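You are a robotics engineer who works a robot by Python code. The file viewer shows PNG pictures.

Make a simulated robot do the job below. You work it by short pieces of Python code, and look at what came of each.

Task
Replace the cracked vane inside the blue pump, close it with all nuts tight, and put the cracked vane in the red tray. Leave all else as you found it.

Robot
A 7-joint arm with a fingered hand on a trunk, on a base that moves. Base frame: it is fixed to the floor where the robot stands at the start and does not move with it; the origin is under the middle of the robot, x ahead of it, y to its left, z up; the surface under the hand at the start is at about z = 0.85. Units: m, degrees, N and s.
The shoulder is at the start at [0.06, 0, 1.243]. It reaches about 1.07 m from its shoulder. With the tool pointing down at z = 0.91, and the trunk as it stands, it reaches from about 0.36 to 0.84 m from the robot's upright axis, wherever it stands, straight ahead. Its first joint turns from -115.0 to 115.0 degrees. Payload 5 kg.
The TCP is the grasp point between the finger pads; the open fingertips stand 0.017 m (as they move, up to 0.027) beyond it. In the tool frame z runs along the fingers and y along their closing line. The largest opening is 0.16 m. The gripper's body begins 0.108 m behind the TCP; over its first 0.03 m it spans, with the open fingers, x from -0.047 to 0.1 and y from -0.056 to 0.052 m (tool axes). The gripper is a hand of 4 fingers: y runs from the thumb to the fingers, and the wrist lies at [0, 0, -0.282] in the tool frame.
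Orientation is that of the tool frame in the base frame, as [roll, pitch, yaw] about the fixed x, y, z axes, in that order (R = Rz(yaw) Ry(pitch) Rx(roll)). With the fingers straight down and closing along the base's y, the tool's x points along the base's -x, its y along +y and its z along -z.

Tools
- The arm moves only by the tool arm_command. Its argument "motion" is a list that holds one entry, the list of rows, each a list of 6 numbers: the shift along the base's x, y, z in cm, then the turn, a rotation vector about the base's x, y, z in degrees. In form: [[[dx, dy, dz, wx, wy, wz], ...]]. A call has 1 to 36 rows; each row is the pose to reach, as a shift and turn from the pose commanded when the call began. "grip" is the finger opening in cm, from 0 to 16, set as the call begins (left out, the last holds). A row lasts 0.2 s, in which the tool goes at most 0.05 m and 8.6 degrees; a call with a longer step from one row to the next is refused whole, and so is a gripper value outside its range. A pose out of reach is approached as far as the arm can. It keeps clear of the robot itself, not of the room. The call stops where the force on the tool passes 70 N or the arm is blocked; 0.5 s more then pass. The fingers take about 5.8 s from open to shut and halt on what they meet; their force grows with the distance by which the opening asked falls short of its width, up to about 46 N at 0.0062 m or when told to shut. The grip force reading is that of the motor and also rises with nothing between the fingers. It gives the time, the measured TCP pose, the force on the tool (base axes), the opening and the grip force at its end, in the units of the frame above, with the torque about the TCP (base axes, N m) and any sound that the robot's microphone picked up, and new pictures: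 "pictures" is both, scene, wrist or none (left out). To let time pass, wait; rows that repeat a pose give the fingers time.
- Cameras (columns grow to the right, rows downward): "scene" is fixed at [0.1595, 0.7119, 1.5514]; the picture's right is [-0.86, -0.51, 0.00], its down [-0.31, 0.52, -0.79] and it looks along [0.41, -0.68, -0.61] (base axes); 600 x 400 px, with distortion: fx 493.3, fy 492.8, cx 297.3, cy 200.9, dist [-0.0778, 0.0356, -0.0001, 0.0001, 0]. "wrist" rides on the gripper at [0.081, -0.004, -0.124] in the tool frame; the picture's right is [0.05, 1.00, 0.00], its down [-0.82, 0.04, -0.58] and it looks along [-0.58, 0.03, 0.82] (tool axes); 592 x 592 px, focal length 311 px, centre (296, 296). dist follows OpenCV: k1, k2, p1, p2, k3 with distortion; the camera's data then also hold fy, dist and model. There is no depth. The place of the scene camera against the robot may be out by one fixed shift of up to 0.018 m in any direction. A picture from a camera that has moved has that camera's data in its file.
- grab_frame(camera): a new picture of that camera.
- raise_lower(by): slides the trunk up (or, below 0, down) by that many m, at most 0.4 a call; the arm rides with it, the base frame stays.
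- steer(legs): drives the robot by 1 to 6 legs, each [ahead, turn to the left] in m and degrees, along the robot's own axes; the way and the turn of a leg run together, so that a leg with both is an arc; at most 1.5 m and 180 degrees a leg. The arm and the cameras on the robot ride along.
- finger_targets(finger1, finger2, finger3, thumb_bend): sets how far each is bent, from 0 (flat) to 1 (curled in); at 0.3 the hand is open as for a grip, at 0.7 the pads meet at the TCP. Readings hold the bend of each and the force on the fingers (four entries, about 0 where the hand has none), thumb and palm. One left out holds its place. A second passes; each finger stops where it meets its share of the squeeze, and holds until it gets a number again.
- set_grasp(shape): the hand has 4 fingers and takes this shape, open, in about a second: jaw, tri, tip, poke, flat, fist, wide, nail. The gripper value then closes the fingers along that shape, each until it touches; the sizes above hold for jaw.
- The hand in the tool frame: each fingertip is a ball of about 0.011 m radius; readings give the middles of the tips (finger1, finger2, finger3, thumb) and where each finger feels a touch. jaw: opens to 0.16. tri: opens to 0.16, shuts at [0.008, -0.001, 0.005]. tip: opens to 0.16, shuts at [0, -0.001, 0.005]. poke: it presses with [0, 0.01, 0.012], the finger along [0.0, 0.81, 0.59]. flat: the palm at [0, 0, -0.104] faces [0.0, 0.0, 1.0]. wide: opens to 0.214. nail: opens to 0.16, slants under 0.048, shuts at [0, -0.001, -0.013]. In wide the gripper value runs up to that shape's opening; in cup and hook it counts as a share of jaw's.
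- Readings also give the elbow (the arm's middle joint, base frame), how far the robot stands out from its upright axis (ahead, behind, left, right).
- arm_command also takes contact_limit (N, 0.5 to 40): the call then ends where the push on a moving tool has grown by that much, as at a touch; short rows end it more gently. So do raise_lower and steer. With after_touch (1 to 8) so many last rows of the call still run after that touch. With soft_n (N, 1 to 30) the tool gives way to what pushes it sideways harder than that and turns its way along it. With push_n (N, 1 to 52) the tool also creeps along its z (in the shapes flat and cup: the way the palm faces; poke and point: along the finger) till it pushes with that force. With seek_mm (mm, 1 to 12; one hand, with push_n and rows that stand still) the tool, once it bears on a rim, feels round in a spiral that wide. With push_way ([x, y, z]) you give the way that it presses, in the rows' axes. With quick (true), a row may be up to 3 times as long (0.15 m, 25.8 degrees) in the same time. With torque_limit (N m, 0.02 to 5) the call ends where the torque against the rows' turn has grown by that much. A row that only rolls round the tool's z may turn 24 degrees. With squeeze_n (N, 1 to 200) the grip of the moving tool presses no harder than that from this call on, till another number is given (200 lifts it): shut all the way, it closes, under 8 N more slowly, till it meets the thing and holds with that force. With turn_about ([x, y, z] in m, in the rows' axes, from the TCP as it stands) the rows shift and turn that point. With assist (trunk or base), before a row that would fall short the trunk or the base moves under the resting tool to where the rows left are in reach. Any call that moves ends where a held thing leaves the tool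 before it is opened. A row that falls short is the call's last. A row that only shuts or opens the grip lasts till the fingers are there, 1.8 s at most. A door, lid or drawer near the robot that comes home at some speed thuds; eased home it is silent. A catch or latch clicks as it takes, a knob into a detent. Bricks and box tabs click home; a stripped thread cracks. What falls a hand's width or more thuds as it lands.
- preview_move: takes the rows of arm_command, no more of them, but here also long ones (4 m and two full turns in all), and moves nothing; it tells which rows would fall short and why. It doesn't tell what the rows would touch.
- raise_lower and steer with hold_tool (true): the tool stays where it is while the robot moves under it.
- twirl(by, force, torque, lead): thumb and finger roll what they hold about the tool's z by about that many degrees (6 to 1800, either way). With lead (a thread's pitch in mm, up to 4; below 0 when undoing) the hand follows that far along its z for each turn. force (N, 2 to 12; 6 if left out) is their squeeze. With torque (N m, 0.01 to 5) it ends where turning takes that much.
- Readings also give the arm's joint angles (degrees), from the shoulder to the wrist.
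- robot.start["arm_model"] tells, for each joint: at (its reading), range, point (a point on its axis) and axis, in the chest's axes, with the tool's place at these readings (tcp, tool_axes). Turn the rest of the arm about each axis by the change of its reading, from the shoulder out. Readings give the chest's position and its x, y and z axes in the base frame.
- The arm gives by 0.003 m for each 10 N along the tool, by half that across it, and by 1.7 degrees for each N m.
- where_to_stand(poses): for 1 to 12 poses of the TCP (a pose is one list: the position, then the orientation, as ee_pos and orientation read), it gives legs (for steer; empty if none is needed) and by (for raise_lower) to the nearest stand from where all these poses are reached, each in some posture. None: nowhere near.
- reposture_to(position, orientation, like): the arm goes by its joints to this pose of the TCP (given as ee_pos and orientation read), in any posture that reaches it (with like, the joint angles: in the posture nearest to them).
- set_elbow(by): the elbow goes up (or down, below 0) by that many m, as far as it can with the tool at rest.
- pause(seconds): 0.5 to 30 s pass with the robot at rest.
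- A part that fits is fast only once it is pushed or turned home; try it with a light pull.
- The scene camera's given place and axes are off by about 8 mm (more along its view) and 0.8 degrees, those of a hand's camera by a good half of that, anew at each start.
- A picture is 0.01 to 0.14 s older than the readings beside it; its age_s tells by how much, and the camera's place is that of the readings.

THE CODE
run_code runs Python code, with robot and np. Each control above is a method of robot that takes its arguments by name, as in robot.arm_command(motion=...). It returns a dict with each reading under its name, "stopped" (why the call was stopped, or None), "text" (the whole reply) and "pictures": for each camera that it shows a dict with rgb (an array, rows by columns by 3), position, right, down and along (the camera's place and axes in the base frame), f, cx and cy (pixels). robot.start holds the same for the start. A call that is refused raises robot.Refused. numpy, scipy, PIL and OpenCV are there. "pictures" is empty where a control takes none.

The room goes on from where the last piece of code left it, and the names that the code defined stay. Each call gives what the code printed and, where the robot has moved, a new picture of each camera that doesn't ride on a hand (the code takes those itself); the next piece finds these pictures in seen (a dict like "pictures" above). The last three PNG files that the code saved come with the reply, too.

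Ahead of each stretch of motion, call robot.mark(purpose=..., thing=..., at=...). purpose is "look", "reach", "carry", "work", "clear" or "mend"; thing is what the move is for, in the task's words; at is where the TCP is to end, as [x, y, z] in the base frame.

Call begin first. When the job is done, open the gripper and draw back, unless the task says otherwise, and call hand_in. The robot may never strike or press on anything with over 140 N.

Request:
begin()

```text
The code runs in /workdir/runs/start0.
t: 0.0
ee_pos: [0.3355, -0.3832, 1.1317]
orientation: [-180.0, 0.0, -179.9]
wrist_force: [-0.8, -0.6, 0.3]
wrist_torque: [0.0, -0.03, -0.02]
gripper_width: 0.16
finger_force: 0.0
shape: jaw
bend: [0.3, 0.3, 0.3, 0.3]
finger forces: [0.0, 0.0, 0.0, 0.0, 0.0, 0.0]
fingertips: [[0.0296, 0.09, 0.0073], [-0.0003, 0.0904, 0.0066], [-0.0308, 0.0897, 0.0076], [-0.0006, -0.092, 0.0043]]
joint angles: [91.3, 17.4, 42.8, 112.0, -32.1, 65.4, -149.6]
elbow: [0.0869, -0.1419, 1.6034]
trunk travel left (down, up): [-0.852, 0.138]
robot x, y, heading: [-0.0005, 0.0012, -0.0]
stands out: [0.401, 0.302, 0.345, 0.491]
chest position: [-0.0001, 0.0003, 1.243]
chest axes: [[1.0, 0.0, 0.0], [0.0, 1.0, 0.0001], [0.0, -0.0001, 1.0]]
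at 0 s; pictures: scene
```

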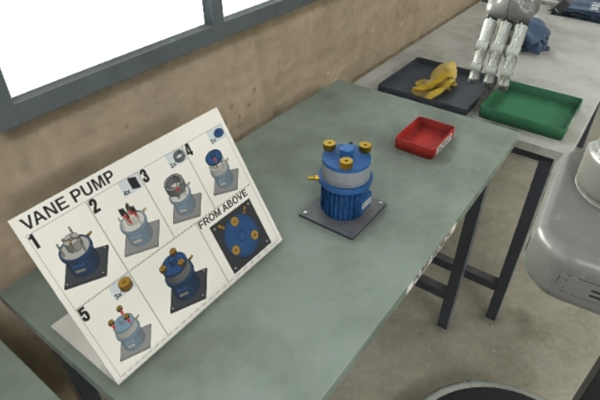

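```python
from PIL import Image
import cv2, json
print({k:v for k,v in robot.start.items() if k not in('pictures','text')})
s=robot.grab_frame(camera='scene'); w=robot.grab_frame(camera='wrist')
print(s.keys())
S0=s['pictures']['scene']; W0=w['pictures']['wrist']
print({k:v for k,v in S0.items() if k!='rgb'});print({k:v for k,v in W0.items() if k!='rgb'})
def crop(p,box,sc,name):
    im=Image.fromarray(p['rgb'] if isinstance(p,dict) else p).crop(box); im=im.resize((int(im.width*sc),int(im.height*sc)),Image.LANCZOS); im.save(name)
crop(S0,(0,95,300,395),4,'a.png'); crop(S0,(280,0,600,250),4,'b.png'); crop(W0,(0,0,592,592),2,'c.png')
```

```text
{'stopped': None, 't': 0.0, 'ee_pos': [0.3355, -0.3832, 1.1317], 'orientation': [-180.0, 0.0, -179.9], 'wrist_force': [-0.8, -0.6, 0.3], 'wrist_torque': [0.0, -0.03, -0.02], 'gripper_width': 0.16, 'finger_force': 0.0, 'shape': 'jaw', 'bend': [0.3, 0.3, 0.3, 0.3], 'finger forces': [0.0, 0.0, 0.0, 0.0, 0.0, 0.0], 'fingertips': [[0.0296, 0.09, 0.0073], [-0.0003, 0.0904, 0.0066], [-0.0308, 0.0897, 0.0076], [-0.0006, -0.092, 0.0043]], 'joint angles': [91.3, 17.4, 42.8, 112.0, -32.1, 65.4, -149.6], 'elbow': [0.0869, -0.1419, 1.6034], 'trunk travel left (down, up)': [-0.852, 0.138], 'robot x, y, heading': [-0.0005, 0.0012, -0.0], 'stands out': [0.401, 0.302, 0.345, 0.491], 'chest position': [-0.0001, 0.0003, 1.243], 'chest axes': [[1.0, 0.0, 0.0], [0.0, 1.0, 0.0001], [0.0, -0.0001, 1.0]], 'arm_model': {'at': [91.31, 17.43, 42.76, 112.04, -32.09, 65.43, -149.56], 'range': [[-112.0, 112.0], [-18.0, 155.0], [-147.0, 147.0], [2.0, 147.0], [-164.0, 164.0], [-164.0, 164.0], [-172.0, 172.0]], 'point': [[0.06, 0.0001, -0.0999], [0.06, 0.0001, 0.0001], [0.0592, -0.0347, 0.1108], [0.0835, -0.1441, 0.3605], [0.1707, -0.235, 0.3215], [0.3356, -0.3824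, 0.1713], [0.3355, -0.3824, 0.1013]], 'axis': [[0.0, -0.0001, -1.0], [0.9997, -0.0229, 0.0], [-0.0069, -0.2994, 0.9541], [0.7489, 0.6307, 0.2034], [0.6168, -0.5512, -0.5619], [0.7464, 0.4383, -0.5007], [-0.0004, -0.0006, -1.0]], 'slides': [False, False, False, False, False, False, False], 'tcp': [0.3355, -0.3825, -0.1104], 'tool_axes': [[-1.0, 0.0002, 0.0004], [0.0002, 1.0, -0.0006], [-0.0004, -0.0006, -1.0]]}}
dict_keys(['stopped', 'text', 'taken', 'pictures'])
{'position': array([0.1595, 0.7119, 1.5514]), 'right': array([-0.8585, -0.5129,  0.    ]), 'down': array([-0.3135,  0.5248, -0.7914]), 'along': array([ 0.4059, -0.6794, -0.6113]), 'f': 493.3, 'cx': 297.3, 'cy': 200.9, 'fy': 492.8, 'dist': array([-0.0778,  0.0356, -0.0001,  0.0001,  0.    ]), 'model': 'radial', 'age_s': 0.038}
{'position': array([ 0.2532, -0.3873,  1.2558]), 'right': array([-0.0507,  0.9987, -0.0011]), 'down': array([0.8164, 0.0421, 0.5759]), 'along': array([ 0.5752,  0.0282, -0.8175]), 'f': 311.0, 'cx': 296.0, 'cy': 296.0, 'age_s': 0.04}
at 0 s; pictures: a.png, b.png, c.png
```

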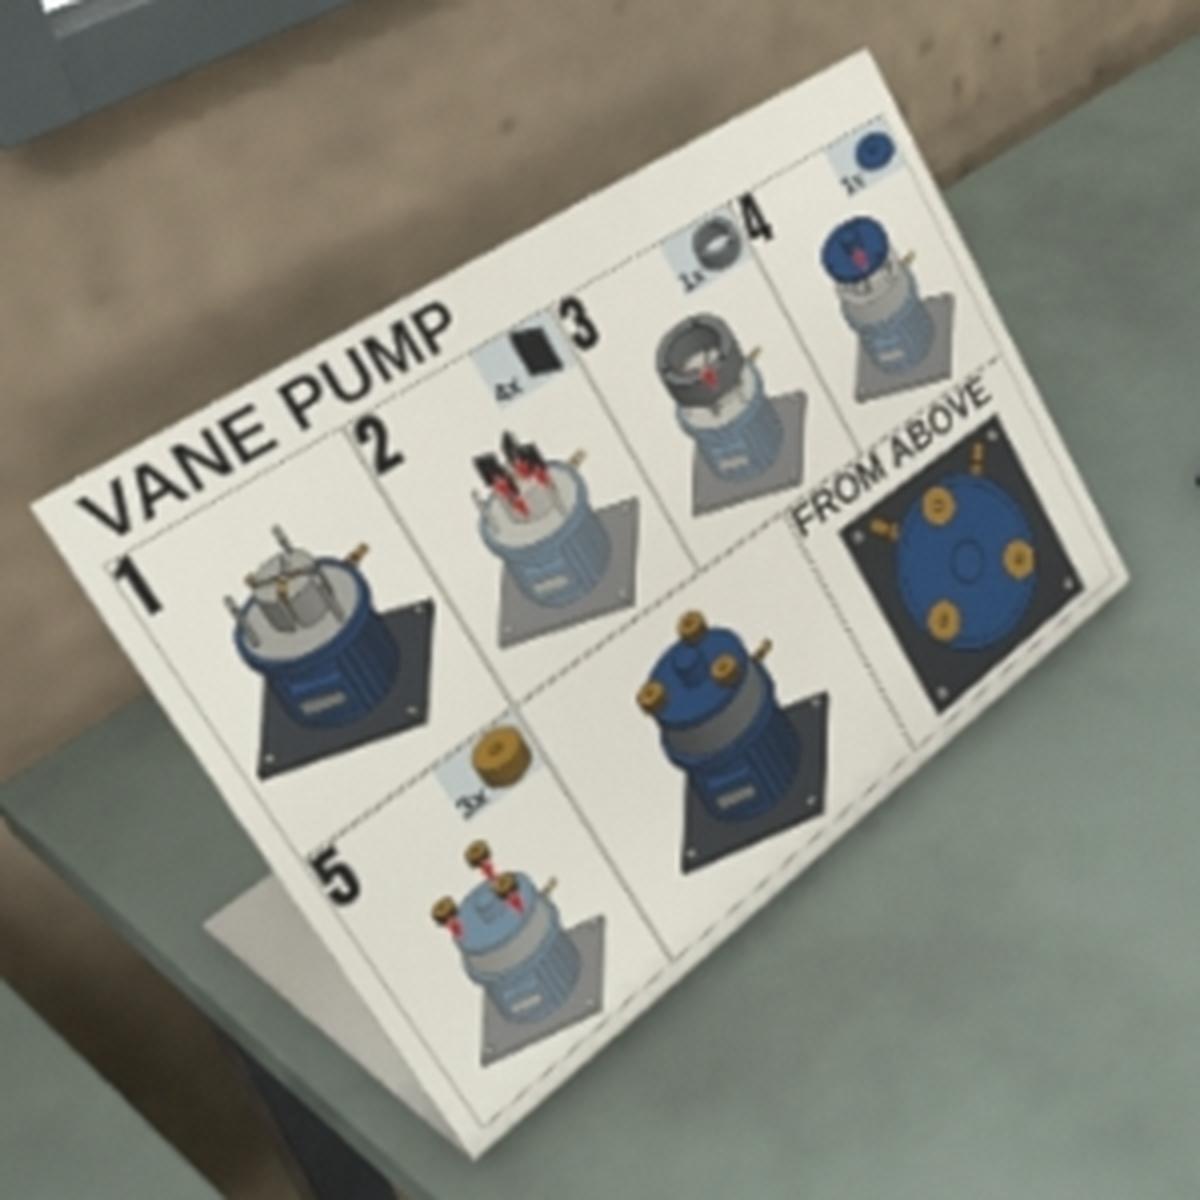

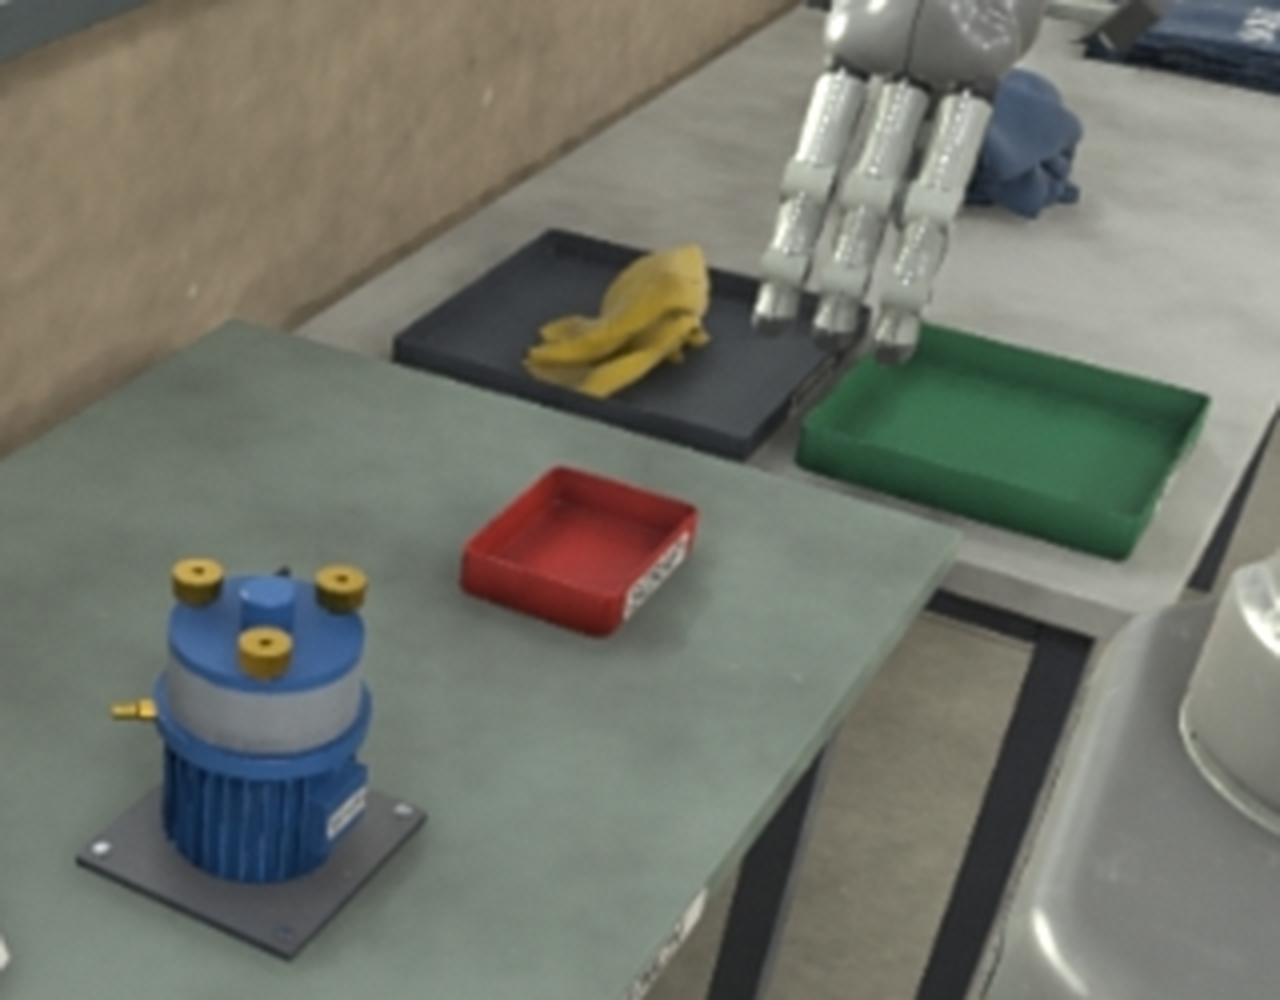

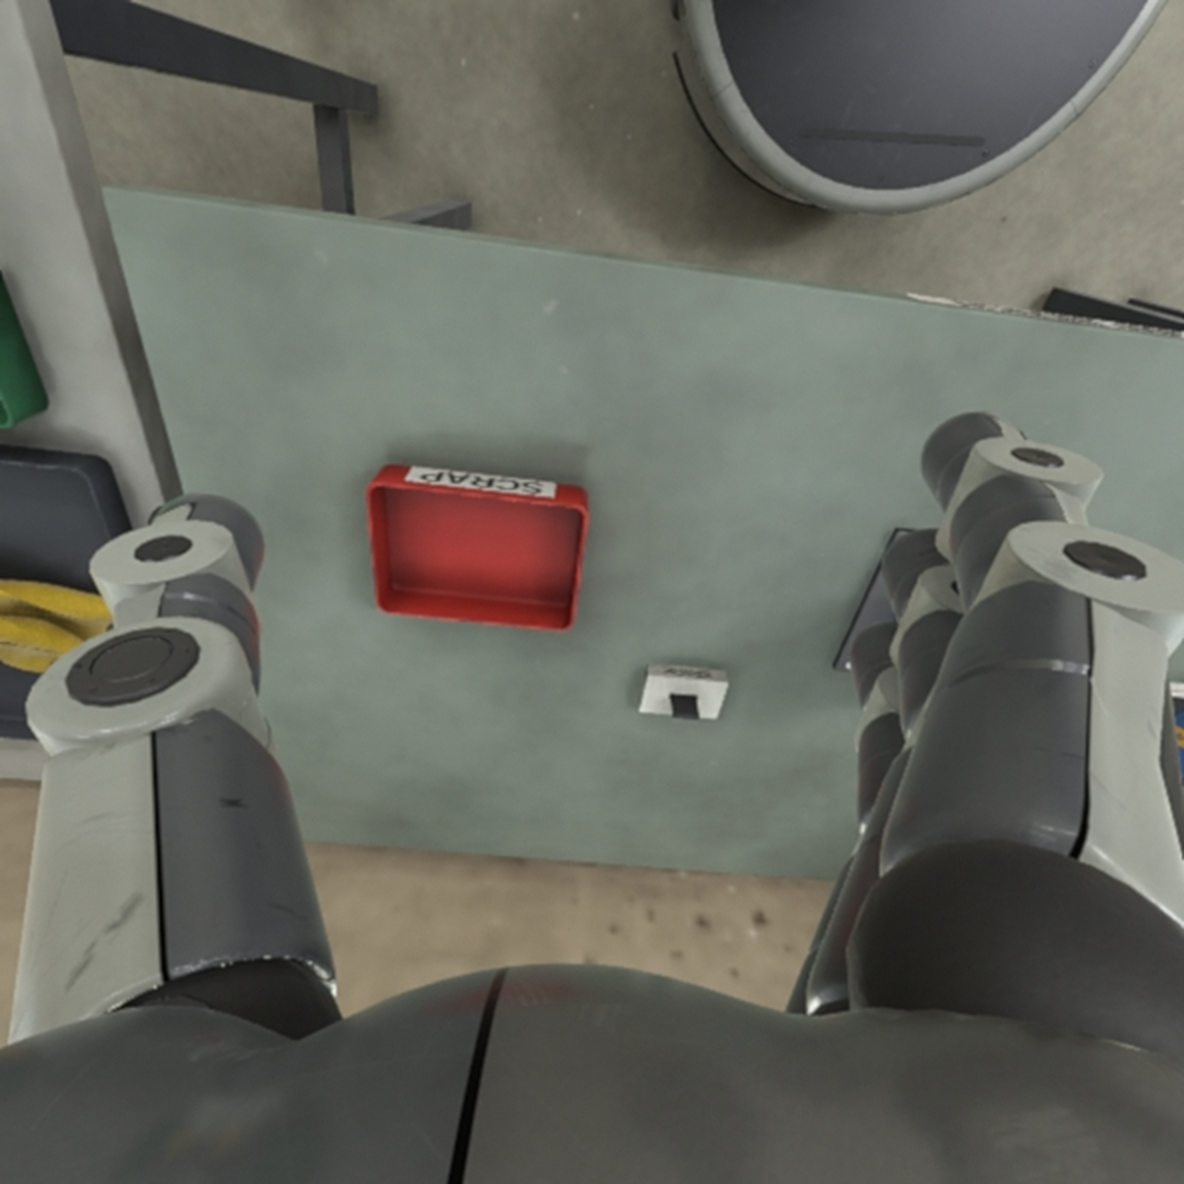

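```python
from scipy.spatial.transform import Rotation as Rot
np.set_printoptions(precision=4,suppress=True,linewidth=150)
def ray(p,u,v):
    if 'dist' in p:
        K=np.array([[p['f'],0,p['cx']],[0,p.get('fy',p['f']),p['cy']],[0,0,1]])
        x,y=cv2.undistortPoints(np.array([[[u,v]]],float),K,np.array(p['dist']))[0,0]
    else: x=(u-p['cx'])/p['f']; y=(v-p['cy'])/p['f']
    d=x*np.array(p['right'])+y*np.array(p['down'])+np.array(p['along'])
    return np.array(p['position']),d/np.linalg.norm(d)
def onz(p,u,v,z):
    o,d=ray(p,u,v); return o+d*(z-o[2])/d[2]
def proj(p,X):
    X=np.atleast_2d(X)-np.array(p['position'])
    c=np.stack([X@p['right'],X@p['down'],X@p['along']],1)
    x=c[:,0]/c[:,2];y=c[:,1]/c[:,2]
    if 'dist' in p:
        k1,k2,p1,p2,k3=p['dist'];r2=x*x+y*y;g=1+k1*r2+k2*r2**2+k3*r2**3
        x,y=x*g+2*p1*x*y+p2*(r2+2*x*x),y*g+p1*(r2+2*y*y)+2*p2*x*y
    return np.stack([p['cx']+p['f']*x,p['cy']+p.get('fy',p['f'])*y],1)
def tri(obs):
    A=np.zeros((3,3));b=np.zeros(3);rs=[]
    for p,u,v in obs:
        o,d=ray(p,u,v);M=np.eye(3)-np.outer(d,d);A+=M;b+=M@o;rs.append((o,M))
    X=np.linalg.solve(A,b);return X,[np.linalg.norm(M@(X-o)) for o,M in rs]
def avg(cam,n=6):
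    ps=[robot.grab_frame(camera=cam)['pictures'][cam] for i in range(n)]
    p=dict(ps[-1]);p['rgb']=np.mean([q['rgb'].astype(float) for q in ps],0).round().astype(np.uint8);return p
S0=avg('scene',10);W0=avg('wrist',6)
crop(S0,(295,125,395,245),10,'a.png');crop(W0,(305,320,380,375),14,'b.png');crop(S0,(390,210,470,300),10,'c.png')
for n,(u,v) in dict(pl1=(299.5,215),pl2=(352.5,239),pl3=(386.5,204.5),tc=(520,134),tc2=(338.5,80)).items(): print(n,onz(S0,u,v,0.85))
print('spare',onz(W0,342,348,0.87),'tray',onz(W0,239,275,0.86))
print(tri([(S0,280+553/4,468/4),(W0,380/2,611/2)]),tri([(S0,280+697/4,507/4),(W0,369/2,484/2)]),tri([(S0,280+464/4,548/4),(W0,572/2,628/2)]))
print(robot.pause(seconds=0.5)['t'] if False else '')
```

```text
pl1 [ 0.5944 -0.0257  0.85  ]
pl2 [ 0.4572 -0.0142  0.85  ]
pl3 [ 0.4414 -0.1616  0.85  ]
tc [ 0.2368 -0.6668  0.85  ]
tc2 [ 0.8524 -0.7238  0.85  ]
spare [ 0.6298 -0.2895  0.87  ] tray [ 0.4979 -0.4602  0.86  ]
(array([ 0.5083, -0.5188,  0.9063]), [np.float64(0.01177916978124335), np.float64(0.011779169781243425)]) (array([ 0.4078, -0.5114,  0.9085]), [np.float64(0.014766372888351417), np.float64(0.014766372888351564)]) (array([ 0.5213, -0.3867,  0.9023]), [np.float64(0.01043317172623688), np.float64(0.010433171726237112)])
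at 0 s; pictures: a.png, b.png, c.png
```

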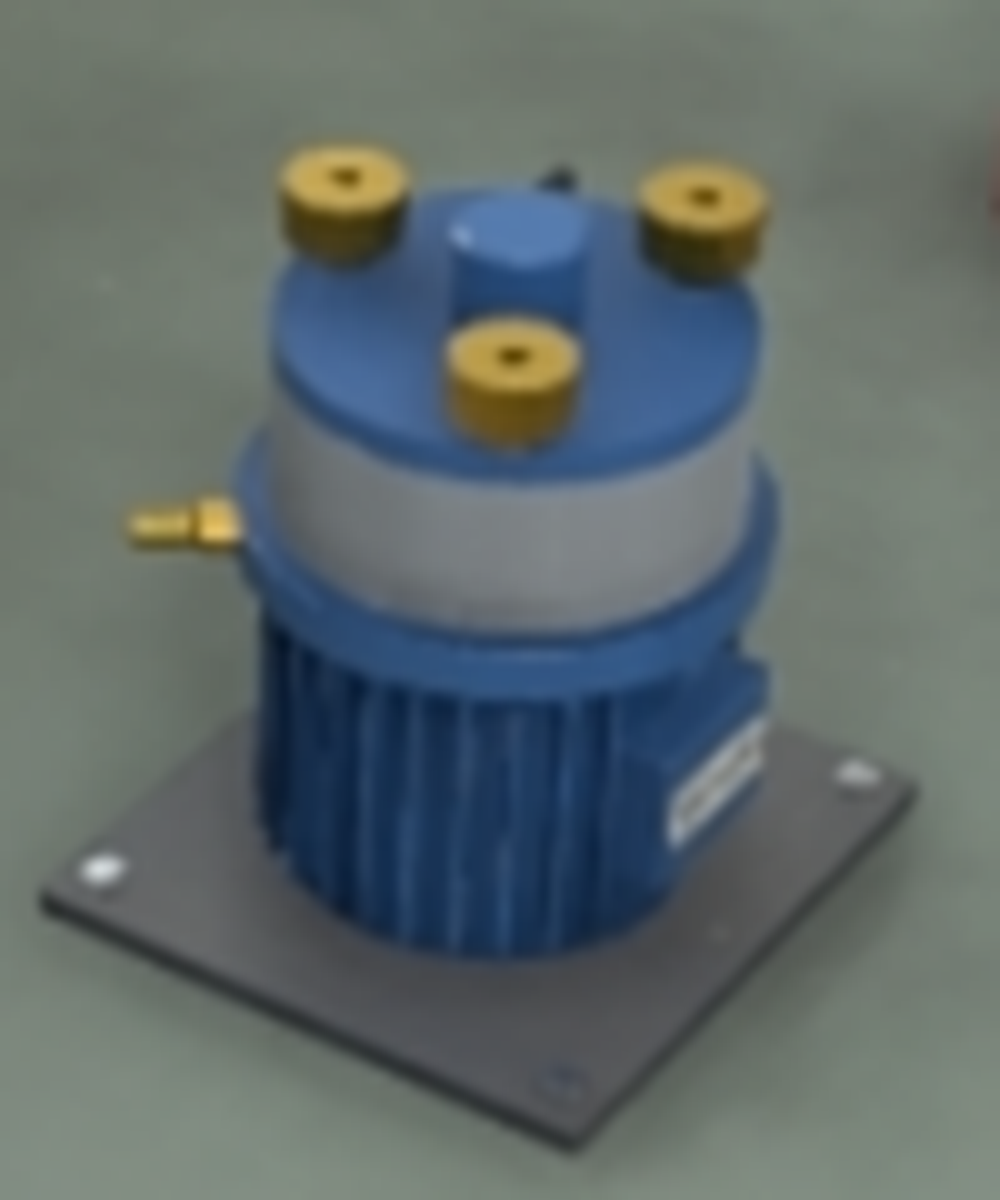

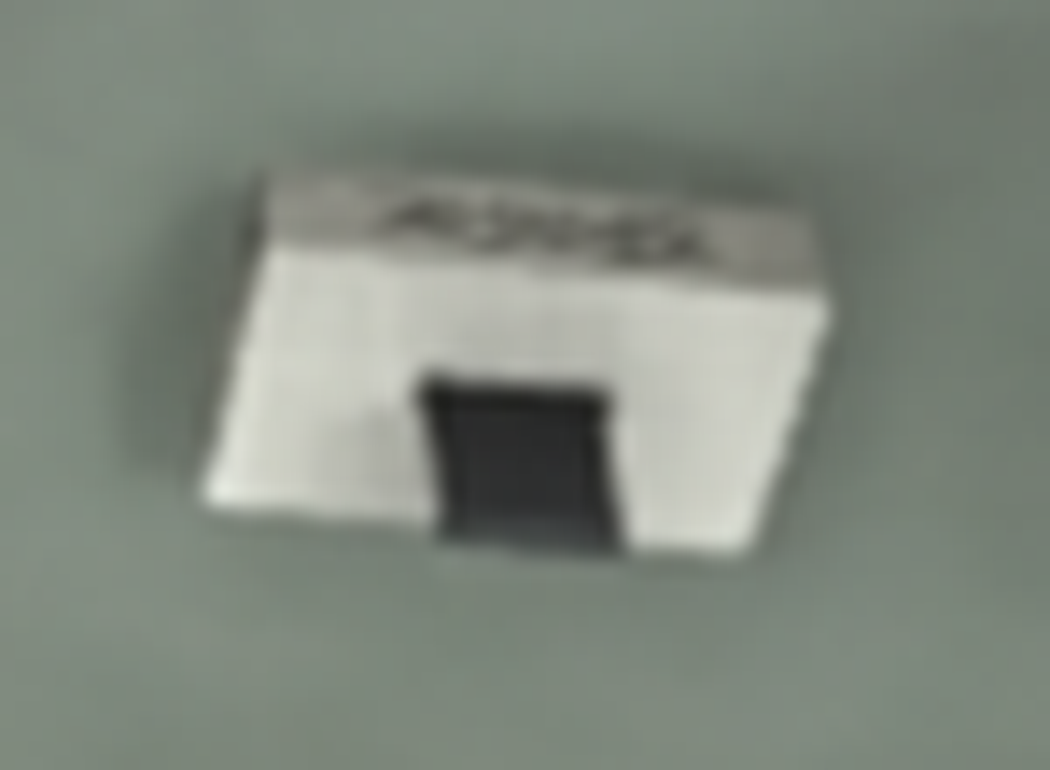

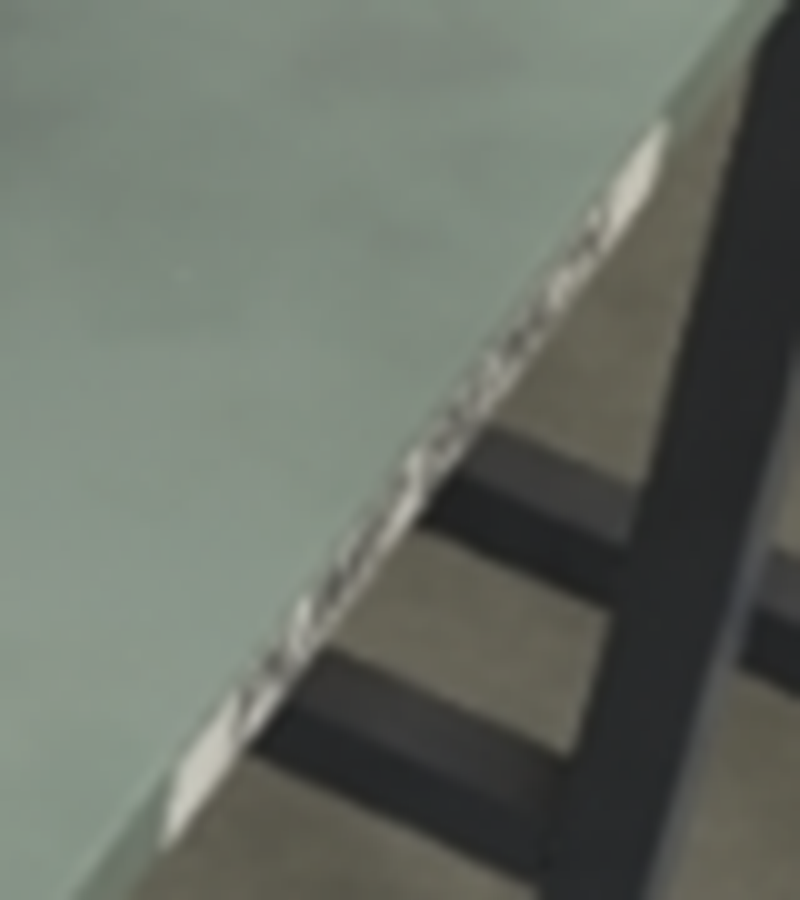

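```python
for z in (0.98,0.99,1.0,1.01,1.02):
    print(z,'knob',onz(S0,346.5,147.5,z),[onz(S0,u,v,z)[:2] for u,v in((329,142.3),(364.9,144.2),(345.9,160.2))])
# rectify board
src=np.float32([[8,220.5],[217,107],[283,240],[118.5,385.5]]);dst=np.float32([[0,0],[1400,0],[1400,1000],[0,1000]])
Image.fromarray(cv2.warpPerspective(S0['rgb'],cv2.getPerspectiveTransform(src,dst),(1400,1000),flags=cv2.INTER_LANCZOS4)).save('a.png')
crop(S0,(45,165,215,300),8,'b.png')
```

```text
0.98 knob [ 0.5447 -0.1446  0.98  ] [array([ 0.5883, -0.1444]), array([ 0.5156, -0.1785]), array([ 0.5229, -0.0977])]
0.99 knob [ 0.5379 -0.1297  0.99  ] [array([ 0.5808, -0.1294]), array([ 0.5094, -0.163 ]), array([ 0.5165, -0.0835])]
1.0 knob [ 0.5312 -0.1147  1.    ] [array([ 0.5733, -0.1145]), array([ 0.5032, -0.1474]), array([ 0.5102, -0.0693])]
1.01 knob [ 0.5244 -0.0997  1.01  ] [array([ 0.5657, -0.0995]), array([ 0.497 , -0.1318]), array([ 0.5038, -0.0552])]
1.02 knob [ 0.5177 -0.0847  1.02  ] [array([ 0.5582, -0.0845]), array([ 0.4907, -0.1162]), array([ 0.4974, -0.041 ])]
at 0 s; pictures: a.png, b.png
```

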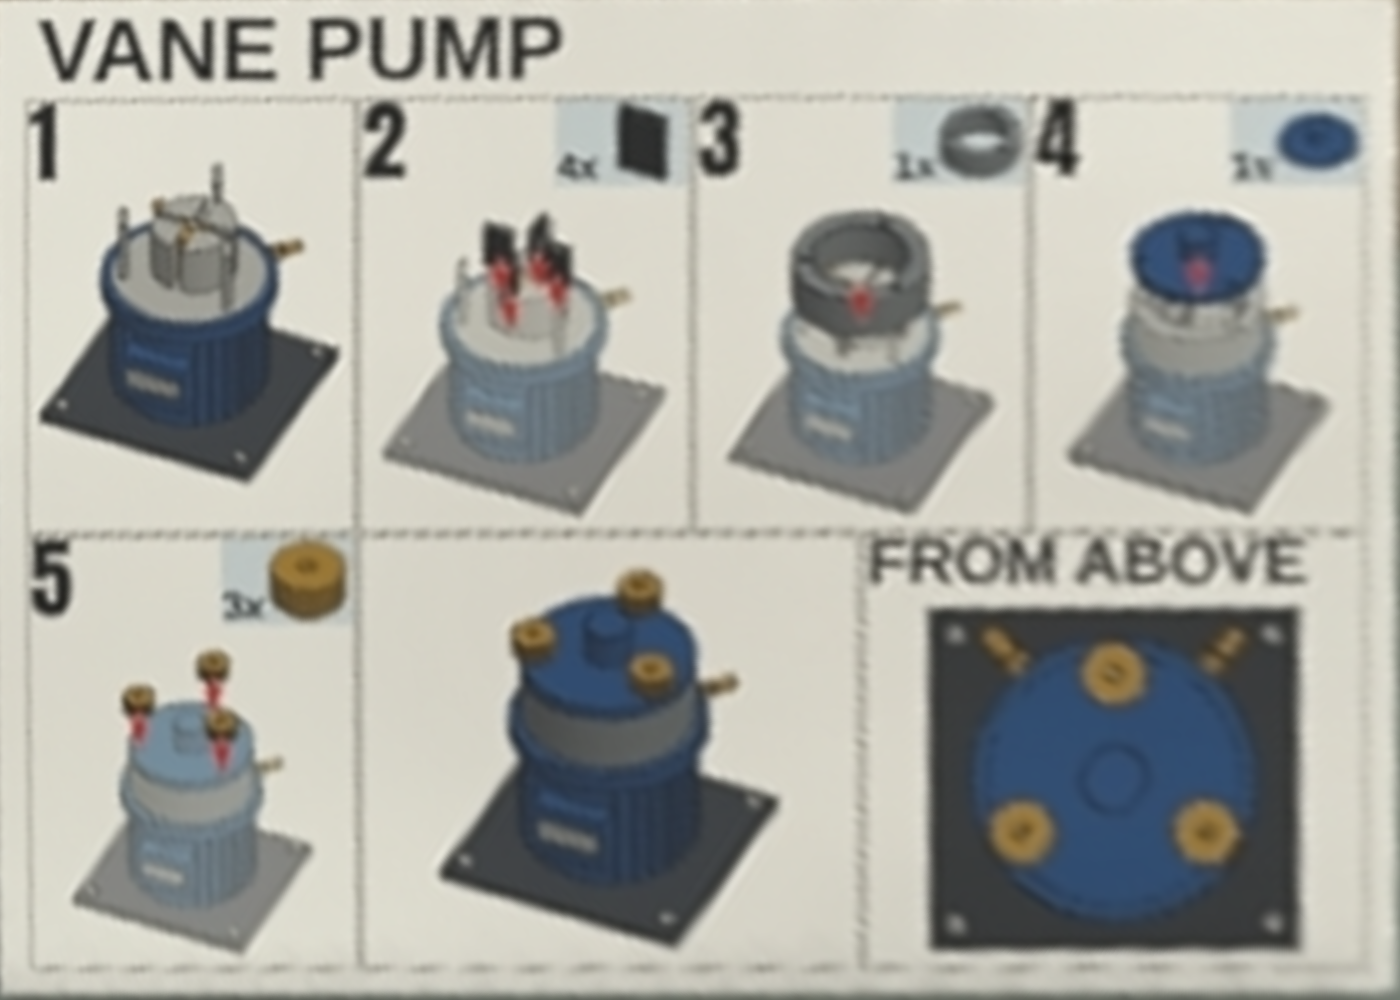

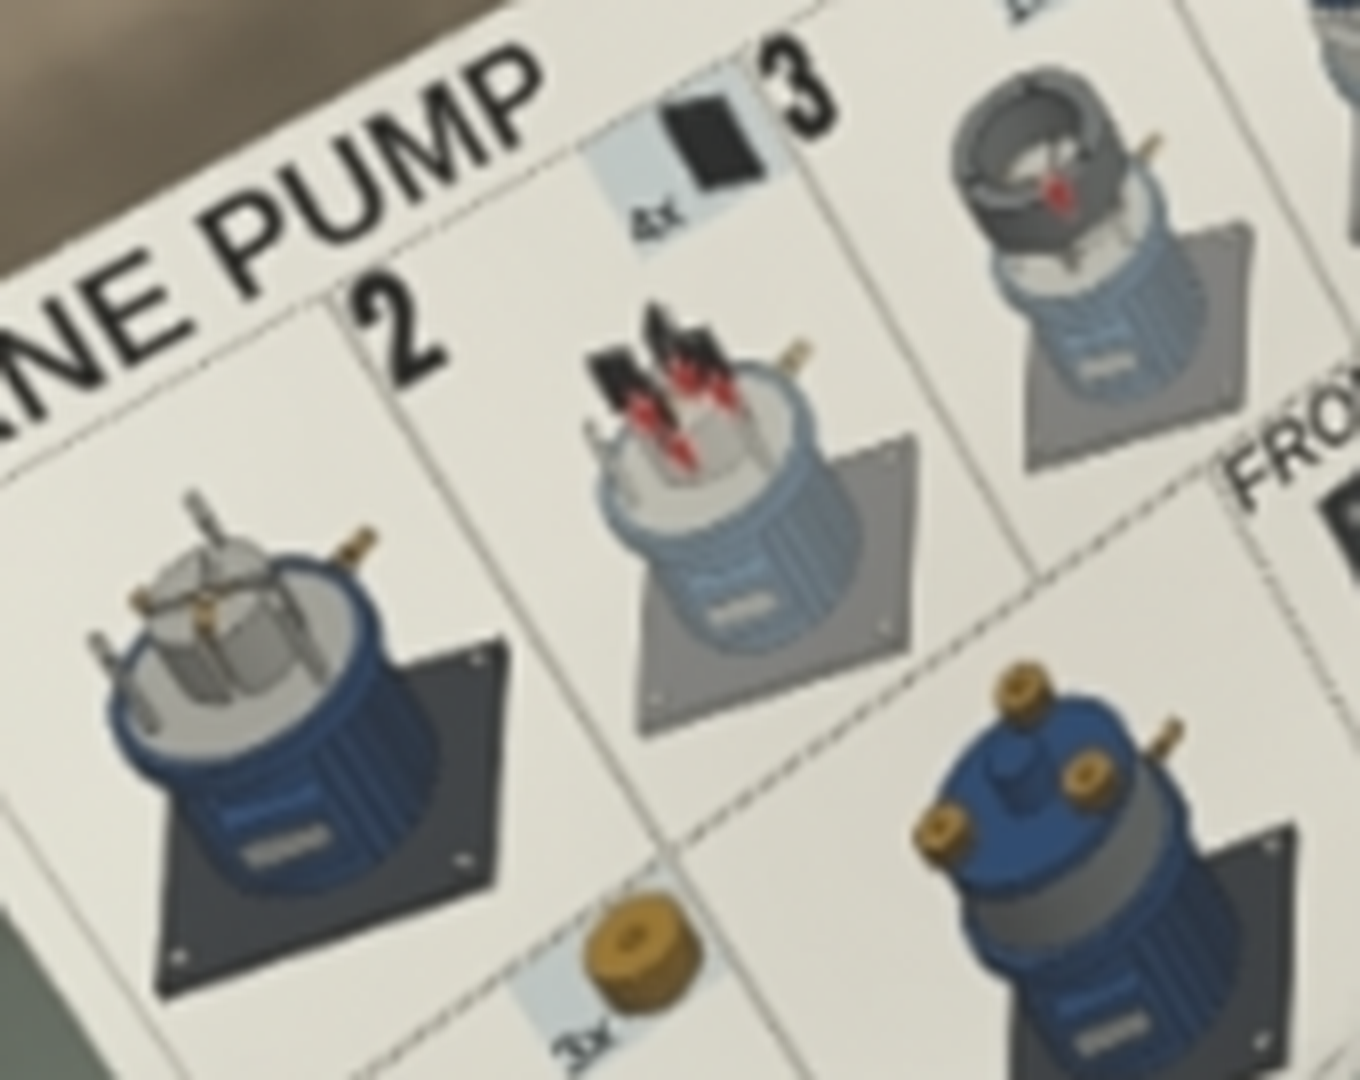

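```python
R0=Rot.from_euler('xyz',[180,0,180],degrees=True)
def Rpsi(psi): return Rot.from_euler('z',psi,degrees=True)*R0
last=robot.start
cmdP=np.array(last['ee_pos']);cmdR=Rot.from_euler('xyz',last['orientation'],degrees=True)
def measP(): return np.array(last['ee_pos'])
def measR(): return Rot.from_euler('xyz',last['orientation'],degrees=True)
def row(P,R): return list((np.array(P)-cmdP)*100)+list((R*cmdR.inv()).as_rotvec(degrees=True))
for P,psi in(((0.495,-0.129,1.01),55),((0.565,-0.097,1.01),-5),((0.502,-0.052,1.01),-65),((0.63,-0.29,0.89),-95),((0.63,-0.29,0.89),85),((0.40,-0.25,0.87),55)):
    r=robot.preview_move(motion=[[row(P,Rpsi(psi))]]);print(P,psi,r['text'])
```

```text
(0.495, -0.129, 1.01) 55 every row is in reach
fingertips at the last pose, as now bent (base frame): [[0.404, -0.101, 1.004], [0.421, -0.077, 1.004], [0.439, -0.052, 1.004], [0.57, -0.181, 1.007]]
(0.565, -0.097, 1.01) -5 every row is in reach
fingertips at the last pose, as now bent (base frame): [[0.543, -0.004, 1.004], [0.573, -0.007, 1.004], [0.603, -0.009, 1.004], [0.557, -0.188, 1.007]]
(0.502, -0.052, 1.01) -65 every row is in reach
fingertips at the last pose, as now bent (base frame): [[0.571, 0.014, 1.004], [0.584, -0.014, 1.004], [0.596, -0.041, 1.004], [0.419, -0.09, 1.007]]
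(0.63, -0.29, 0.89) -95 every row is in reach
fingertips at the last pose, as now bent (base frame): [[0.722, -0.268, 0.884], [0.72, -0.297, 0.884], [0.717, -0.327, 0.884], [0.538, -0.281, 0.887]]
(0.63, -0.29, 0.89) 85 would fall short: row 1 (row 1: joint 7 at its end (1 is at the shoulder); short by 0.062 m and 13.0 degrees; another posture of the arm reaches the last pose; with assist the robot looks for a place from which the rows are in reach)
fingertips at the last pose, as now bent (base frame): [[0.538, -0.311, 0.884], [0.54, -0.281, 0.884], [0.543, -0.251, 0.884], [0.722, -0.298, 0.887]]
(0.4, -0.25, 0.87) 55 every row is in reach
fingertips at the last pose, as now bent (base frame): [[0.309, -0.222, 0.864], [0.326, -0.198, 0.864], [0.344, -0.173, 0.864], [0.475, -0.302, 0.867]]
at 0 s; pictures: scene
```

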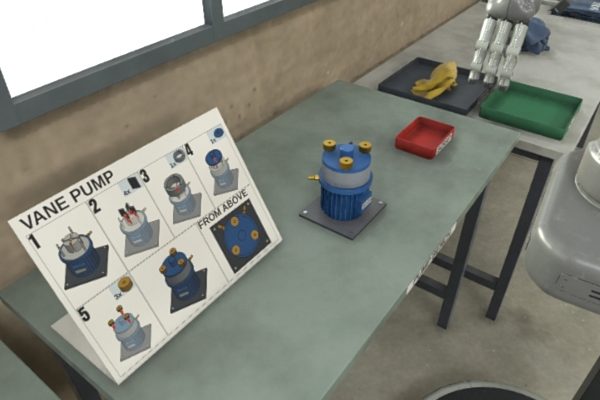

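```python
from scipy.spatial.transform import Slerp
from scipy.ndimage import gaussian_filter1d
LOG=[]
def psi_of(R): return (R*R0.inv()).as_euler('zyx',degrees=True)[0]
def show(r):
    print('t',r['t'],'stop',r['stopped'],'P',r['ee_pos'],'o',r['orientation'],'F',r['wrist_force'],'T',r['wrist_torque'],'w',r['gripper_width'],'ff',r['finger_force'])
    known=set(robot.start.keys())
    ex={k:v for k,v in r.items() if k not in known}
    if ex: print('   ',ex)
def upd(r,sync=False,quiet=False):
    global last,cmdP,cmdR
    last=r;LOG.append({k:v for k,v in r.items() if k!='pictures'})
    if sync: cmdP=measP()
    if not quiet: show(r)
    return r
def path(wps,v=0.04,w=8.0,rnd=0.012,ease=True):
    # wps: (P,R or psi or None[,speed]); speed = m per row on the way to that point
    Ps=[cmdP.copy()];Rs=[cmdR];T=[0]
    for q in wps:
        P=np.array(q[0],float);R=q[1] if len(q)>1 else None
        R=Rs[-1] if R is None else (R if isinstance(R,Rot) else Rpsi(R))
        vv=q[2] if len(q)>2 else v
        T.append(T[-1]+max(np.linalg.norm(P-Ps[-1])/vv,np.degrees((R*Rs[-1].inv()).magnitude())/w,0.05));Ps.append(P);Rs.append(R)
    Ps=np.array(Ps);rv=np.array([(R*cmdR.inv()).as_rotvec(degrees=True) for R in Rs])
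    X=np.hstack([(Ps-cmdP)*100,rv]);dt=0.02;k=int(1.2/dt) if ease else 1
    t=np.arange(-k*dt,T[-1]+k*dt+dt,dt);Y=np.stack([np.interp(t,T,X[:,i]) for i in range(6)],1)
    Y=np.stack([np.convolve(Y[:,i],np.ones(k)/k,'valid') for i in range(6)],1)
    n=max(1,int(np.ceil((len(Y)-1)*dt-0.1)));idx=np.linspace(0,len(Y)-1,n+1)[1:]
    rows=np.stack([np.interp(idx,np.arange(len(Y)),Y[:,i]) for i in range(6)],1);rows[-1]=X[-1]
    return rows,Ps[-1],Rs[-1]
def go(wps,v=0.04,w=8.0,hold=0,ease=True,quiet=False,**kw):
    global cmdP,cmdR
    rows,P,R=path(wps,v,w,ease=ease)
    rows=np.vstack([rows]+[rows[-1:]]*hold)
    r=robot.arm_command(motion=[np.round(rows,4).tolist()],**kw)
    cmdP=P.copy();cmdR=R
    upd(r,sync=bool(r['stopped']) or 'push_n' in kw or 'soft_n' in kw,quiet=quiet)
    return r
def still(n=1,**kw):
    r=robot.arm_command(motion=[[[0]*6]*n],**kw);return upd(r,sync=bool(r['stopped']) or 'push_n' in kw or 'soft_n' in kw)
PICS={}
def snap(name,cam='wrist',n=5,save='a.png',sc=2):
    p=avg(cam,n);p['P']=measP();p['R']=measR();p['tips']=np.array(last['fingertips']);p['w']=last['gripper_width'];PICS[name]=p
    if save: crop(p,(0,0,p['rgb'].shape[1],p['rgb'].shape[0]),sc,save)
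    return p
snap('w0',save=None);snap('s0','scene',save=None)
robot.mark(purpose='reach',thing='near right nut of the blue pump',at=[0.495,-0.129,1.01])
upd(robot.set_grasp(shape='tip'))
go([((0.445,-0.185,1.125),22)],grip=8)
print(last['text'])
p=snap('w1');snap('s1','scene',save=None);
```

```text
t 0.9 stop None P [0.3355, -0.3832, 1.1317] o [-180.0, 0.0, -179.9] F [0.0, -0.5, -0.4] T [-0.03, -0.01, -0.01] w 0.16 ff 0.0
t 2.8 stop None P [0.4455, -0.1809, 1.1248] o [-179.7, 0.1, -158.2] F [0.3, -0.3, 0.4] T [-0.02, 0.01, -0.01] w 0.0618 ff 0.1
    {"joints allow a turn about the tool's z of": [320.0, -50.0]}
t: 2.8
ee_pos: [0.4455, -0.1809, 1.1248]
orientation: [-179.7, 0.1, -158.2]
wrist_force: [0.3, -0.3, 0.4]
wrist_torque: [-0.02, 0.01, -0.01]
gripper_width: 0.0618
finger_force: 0.1
shape: tip
bend: [0.05, 0.6, 0.05, 0.52]
finger forces: [0.0, 0.0, 0.0, 0.1, 0.0, 0.0]
fingertips: [[0.0298, 0.1195, -0.0097], [-0.0003, 0.0318, 0.0045], [-0.0296, 0.119, -0.0102], [-0.0003, -0.0486, 0.004]]
joint angles: [75.7, 13.2, 55.6, 120.7, -30.5, 61.3, -140.5]
elbow: [0.1208, -0.0959, 1.6142]
joints allow a turn about the tool's z of: [320.0, -50.0]
trunk travel left (down, up): [-0.852, 0.138]
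robot x, y, heading: [-0.0005, 0.0012, -0.0]
stands out: [0.507, 0.302, 0.345, 0.345]
chest position: [-0.0, 0.0004, 1.2435]
chest axes: [[1.0, -0.0001, -0.0001], [0.0001, 1.0, 0.0], [0.0001, 0.0, 1.0]]
at 3 s; pictures: scene, a.png
```

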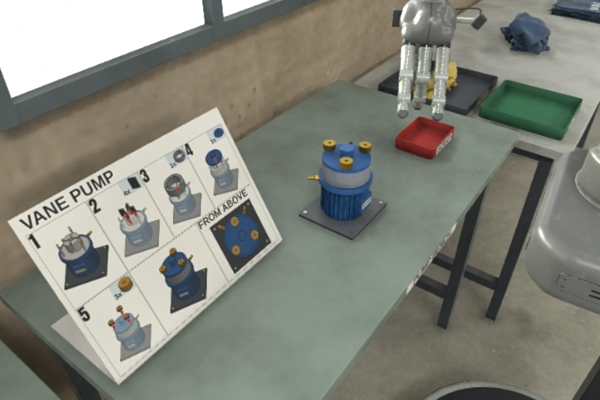

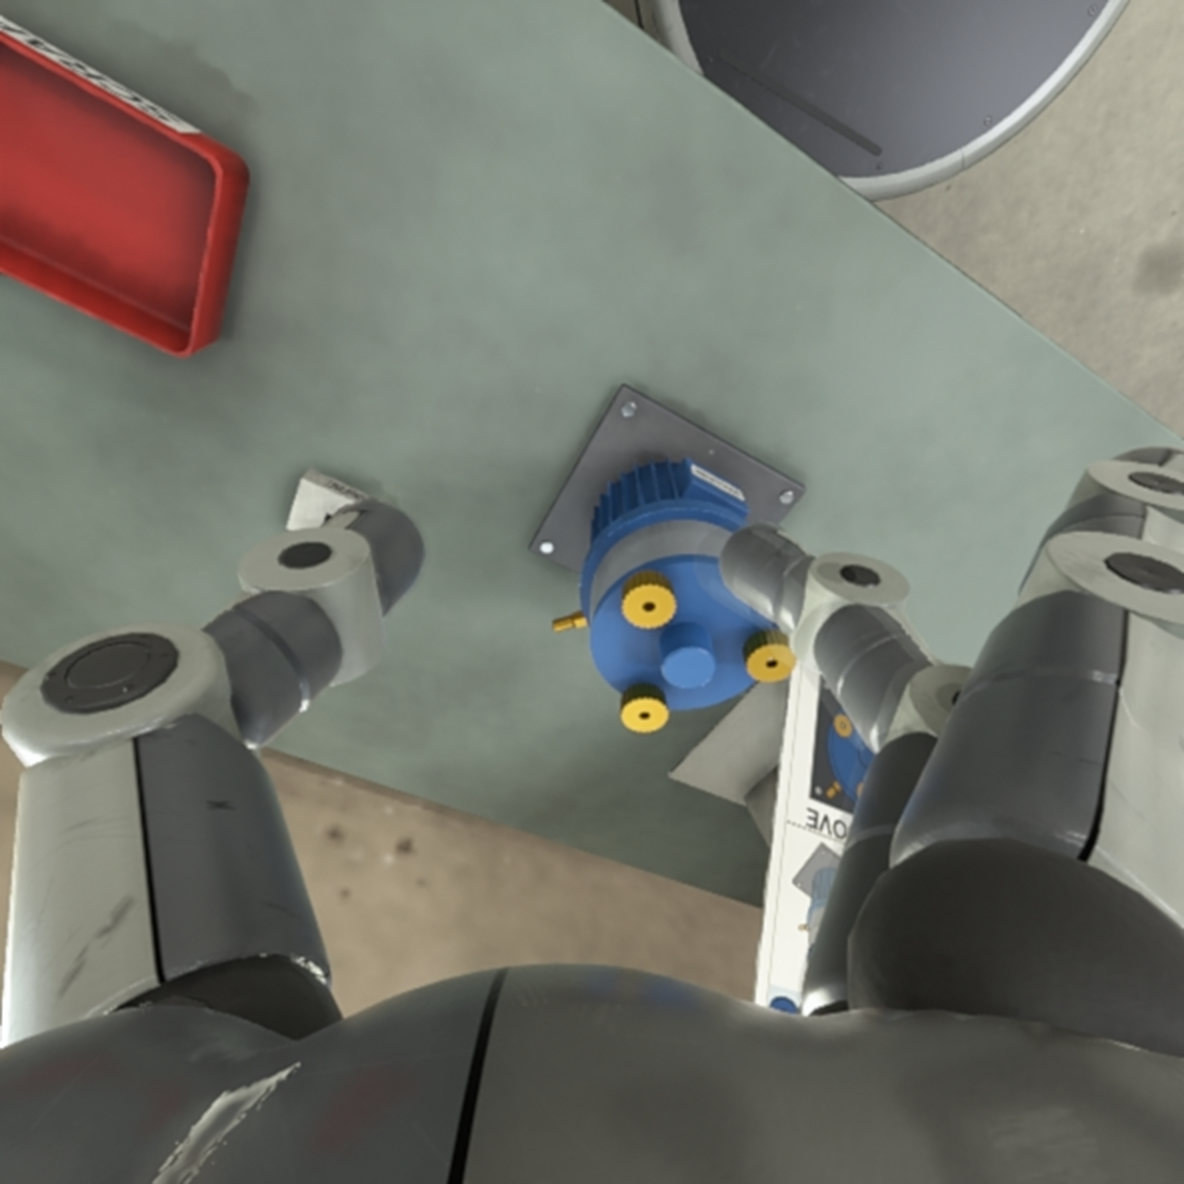

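```python
upd(robot.pause(seconds=0.5));print(last['fingertips'],last['bend'])
print({k:v for k,v in PICS['w1'].items() if k!='rgb'})
p=snap('w1b',save=None)
print({k:v for k,v in p.items() if k!='rgb'})
crop(p,(255,180,415,380),6,'a.png')
for k in('w0','w1','w1b'):
    q=PICS[k];print(q['R'].inv().apply(q['position']-q['P']),q['R'].inv().apply([q['right'],q['down'],q['along']]).ravel())
```

```text
t 3.5 stop None P [0.4457, -0.1812, 1.125] o [-179.8, 0.2, -158.2] F [0.3, -0.1, 0.2] T [0.0, 0.01, -0.04] w 0.0788 ff 0.0
    {'mean force': [0.02, 0.17, 0.06]}
[[0.0306, 0.1257, -0.0139], [-0.0002, 0.0503, 0.0061], [-0.03, 0.1247, -0.0152], [-0.0005, -0.0517, 0.0042]] [0.02, 0.5, 0.02, 0.5]
{'position': array([ 0.3694, -0.2159,  1.2479]), 'right': array([-0.4172,  0.9088, -0.0048]), 'down': array([0.7406, 0.343 , 0.5777]), 'along': array([ 0.5267,  0.2374, -0.8162]), 'f': 311.0, 'cx': 296.0, 'cy': 296.0, 'age_s': 0.021, 'P': array([ 0.4455, -0.1809,  1.1248]), 'R': Rotation.from_matrix(array([[-0.9285, -0.3714,  0.0036],
                            [-0.3714,  0.9285, -0.0042],
                            [-0.0017, -0.0052, -1.    ]])), 'tips': array([[ 0.0298,  0.1195, -0.0097],
       [-0.0003,  0.0318,  0.0045],
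       [-0.0296,  0.119 , -0.0102],
       [-0.0003, -0.0486,  0.004 ]]), 'w': 0.0618}
{'position': array([ 0.3695, -0.2156,  1.2482]), 'right': array([-0.4189,  0.908 , -0.0023]), 'down': array([0.7387, 0.3424, 0.5806]), 'along': array([ 0.528 ,  0.2415, -0.8142]), 'f': 311.0, 'cx': 296.0, 'cy': 296.0, 'age_s': 0.033, 'P': array([ 0.4457, -0.1812,  1.125 ]), 'R': Rotation.from_matrix(array([[-0.9285, -0.3714,  0.0045],
                            [-0.3714,  0.9285, -0.0019],
                            [-0.0035, -0.0035, -1.    ]])), 'tips': array([[ 0.0306,  0.1257, -0.0139],
       [-0.0002,  0.0503,  0.0061],
       [-0.03  ,  0.1247, -0.0152],
       [-0.0005, -0.0517,  0.0042]]), 'w': 0.0788}
[ 0.0823 -0.004  -0.1241] [ 0.049   0.9988  0.0011 -0.8165  0.0407 -0.5759 -0.5752  0.0272  0.8175]
[ 0.0834 -0.0049 -0.1232] [ 0.0499  0.9988 -0.0005 -0.816   0.0404 -0.5765 -0.5758  0.0291  0.8171]
[ 0.0831 -0.0041 -0.1235] [ 0.0517  0.9986 -0.0014 -0.8151  0.0416 -0.5779 -0.5771  0.031   0.8161]
at 4 s; pictures: scene, a.png
```

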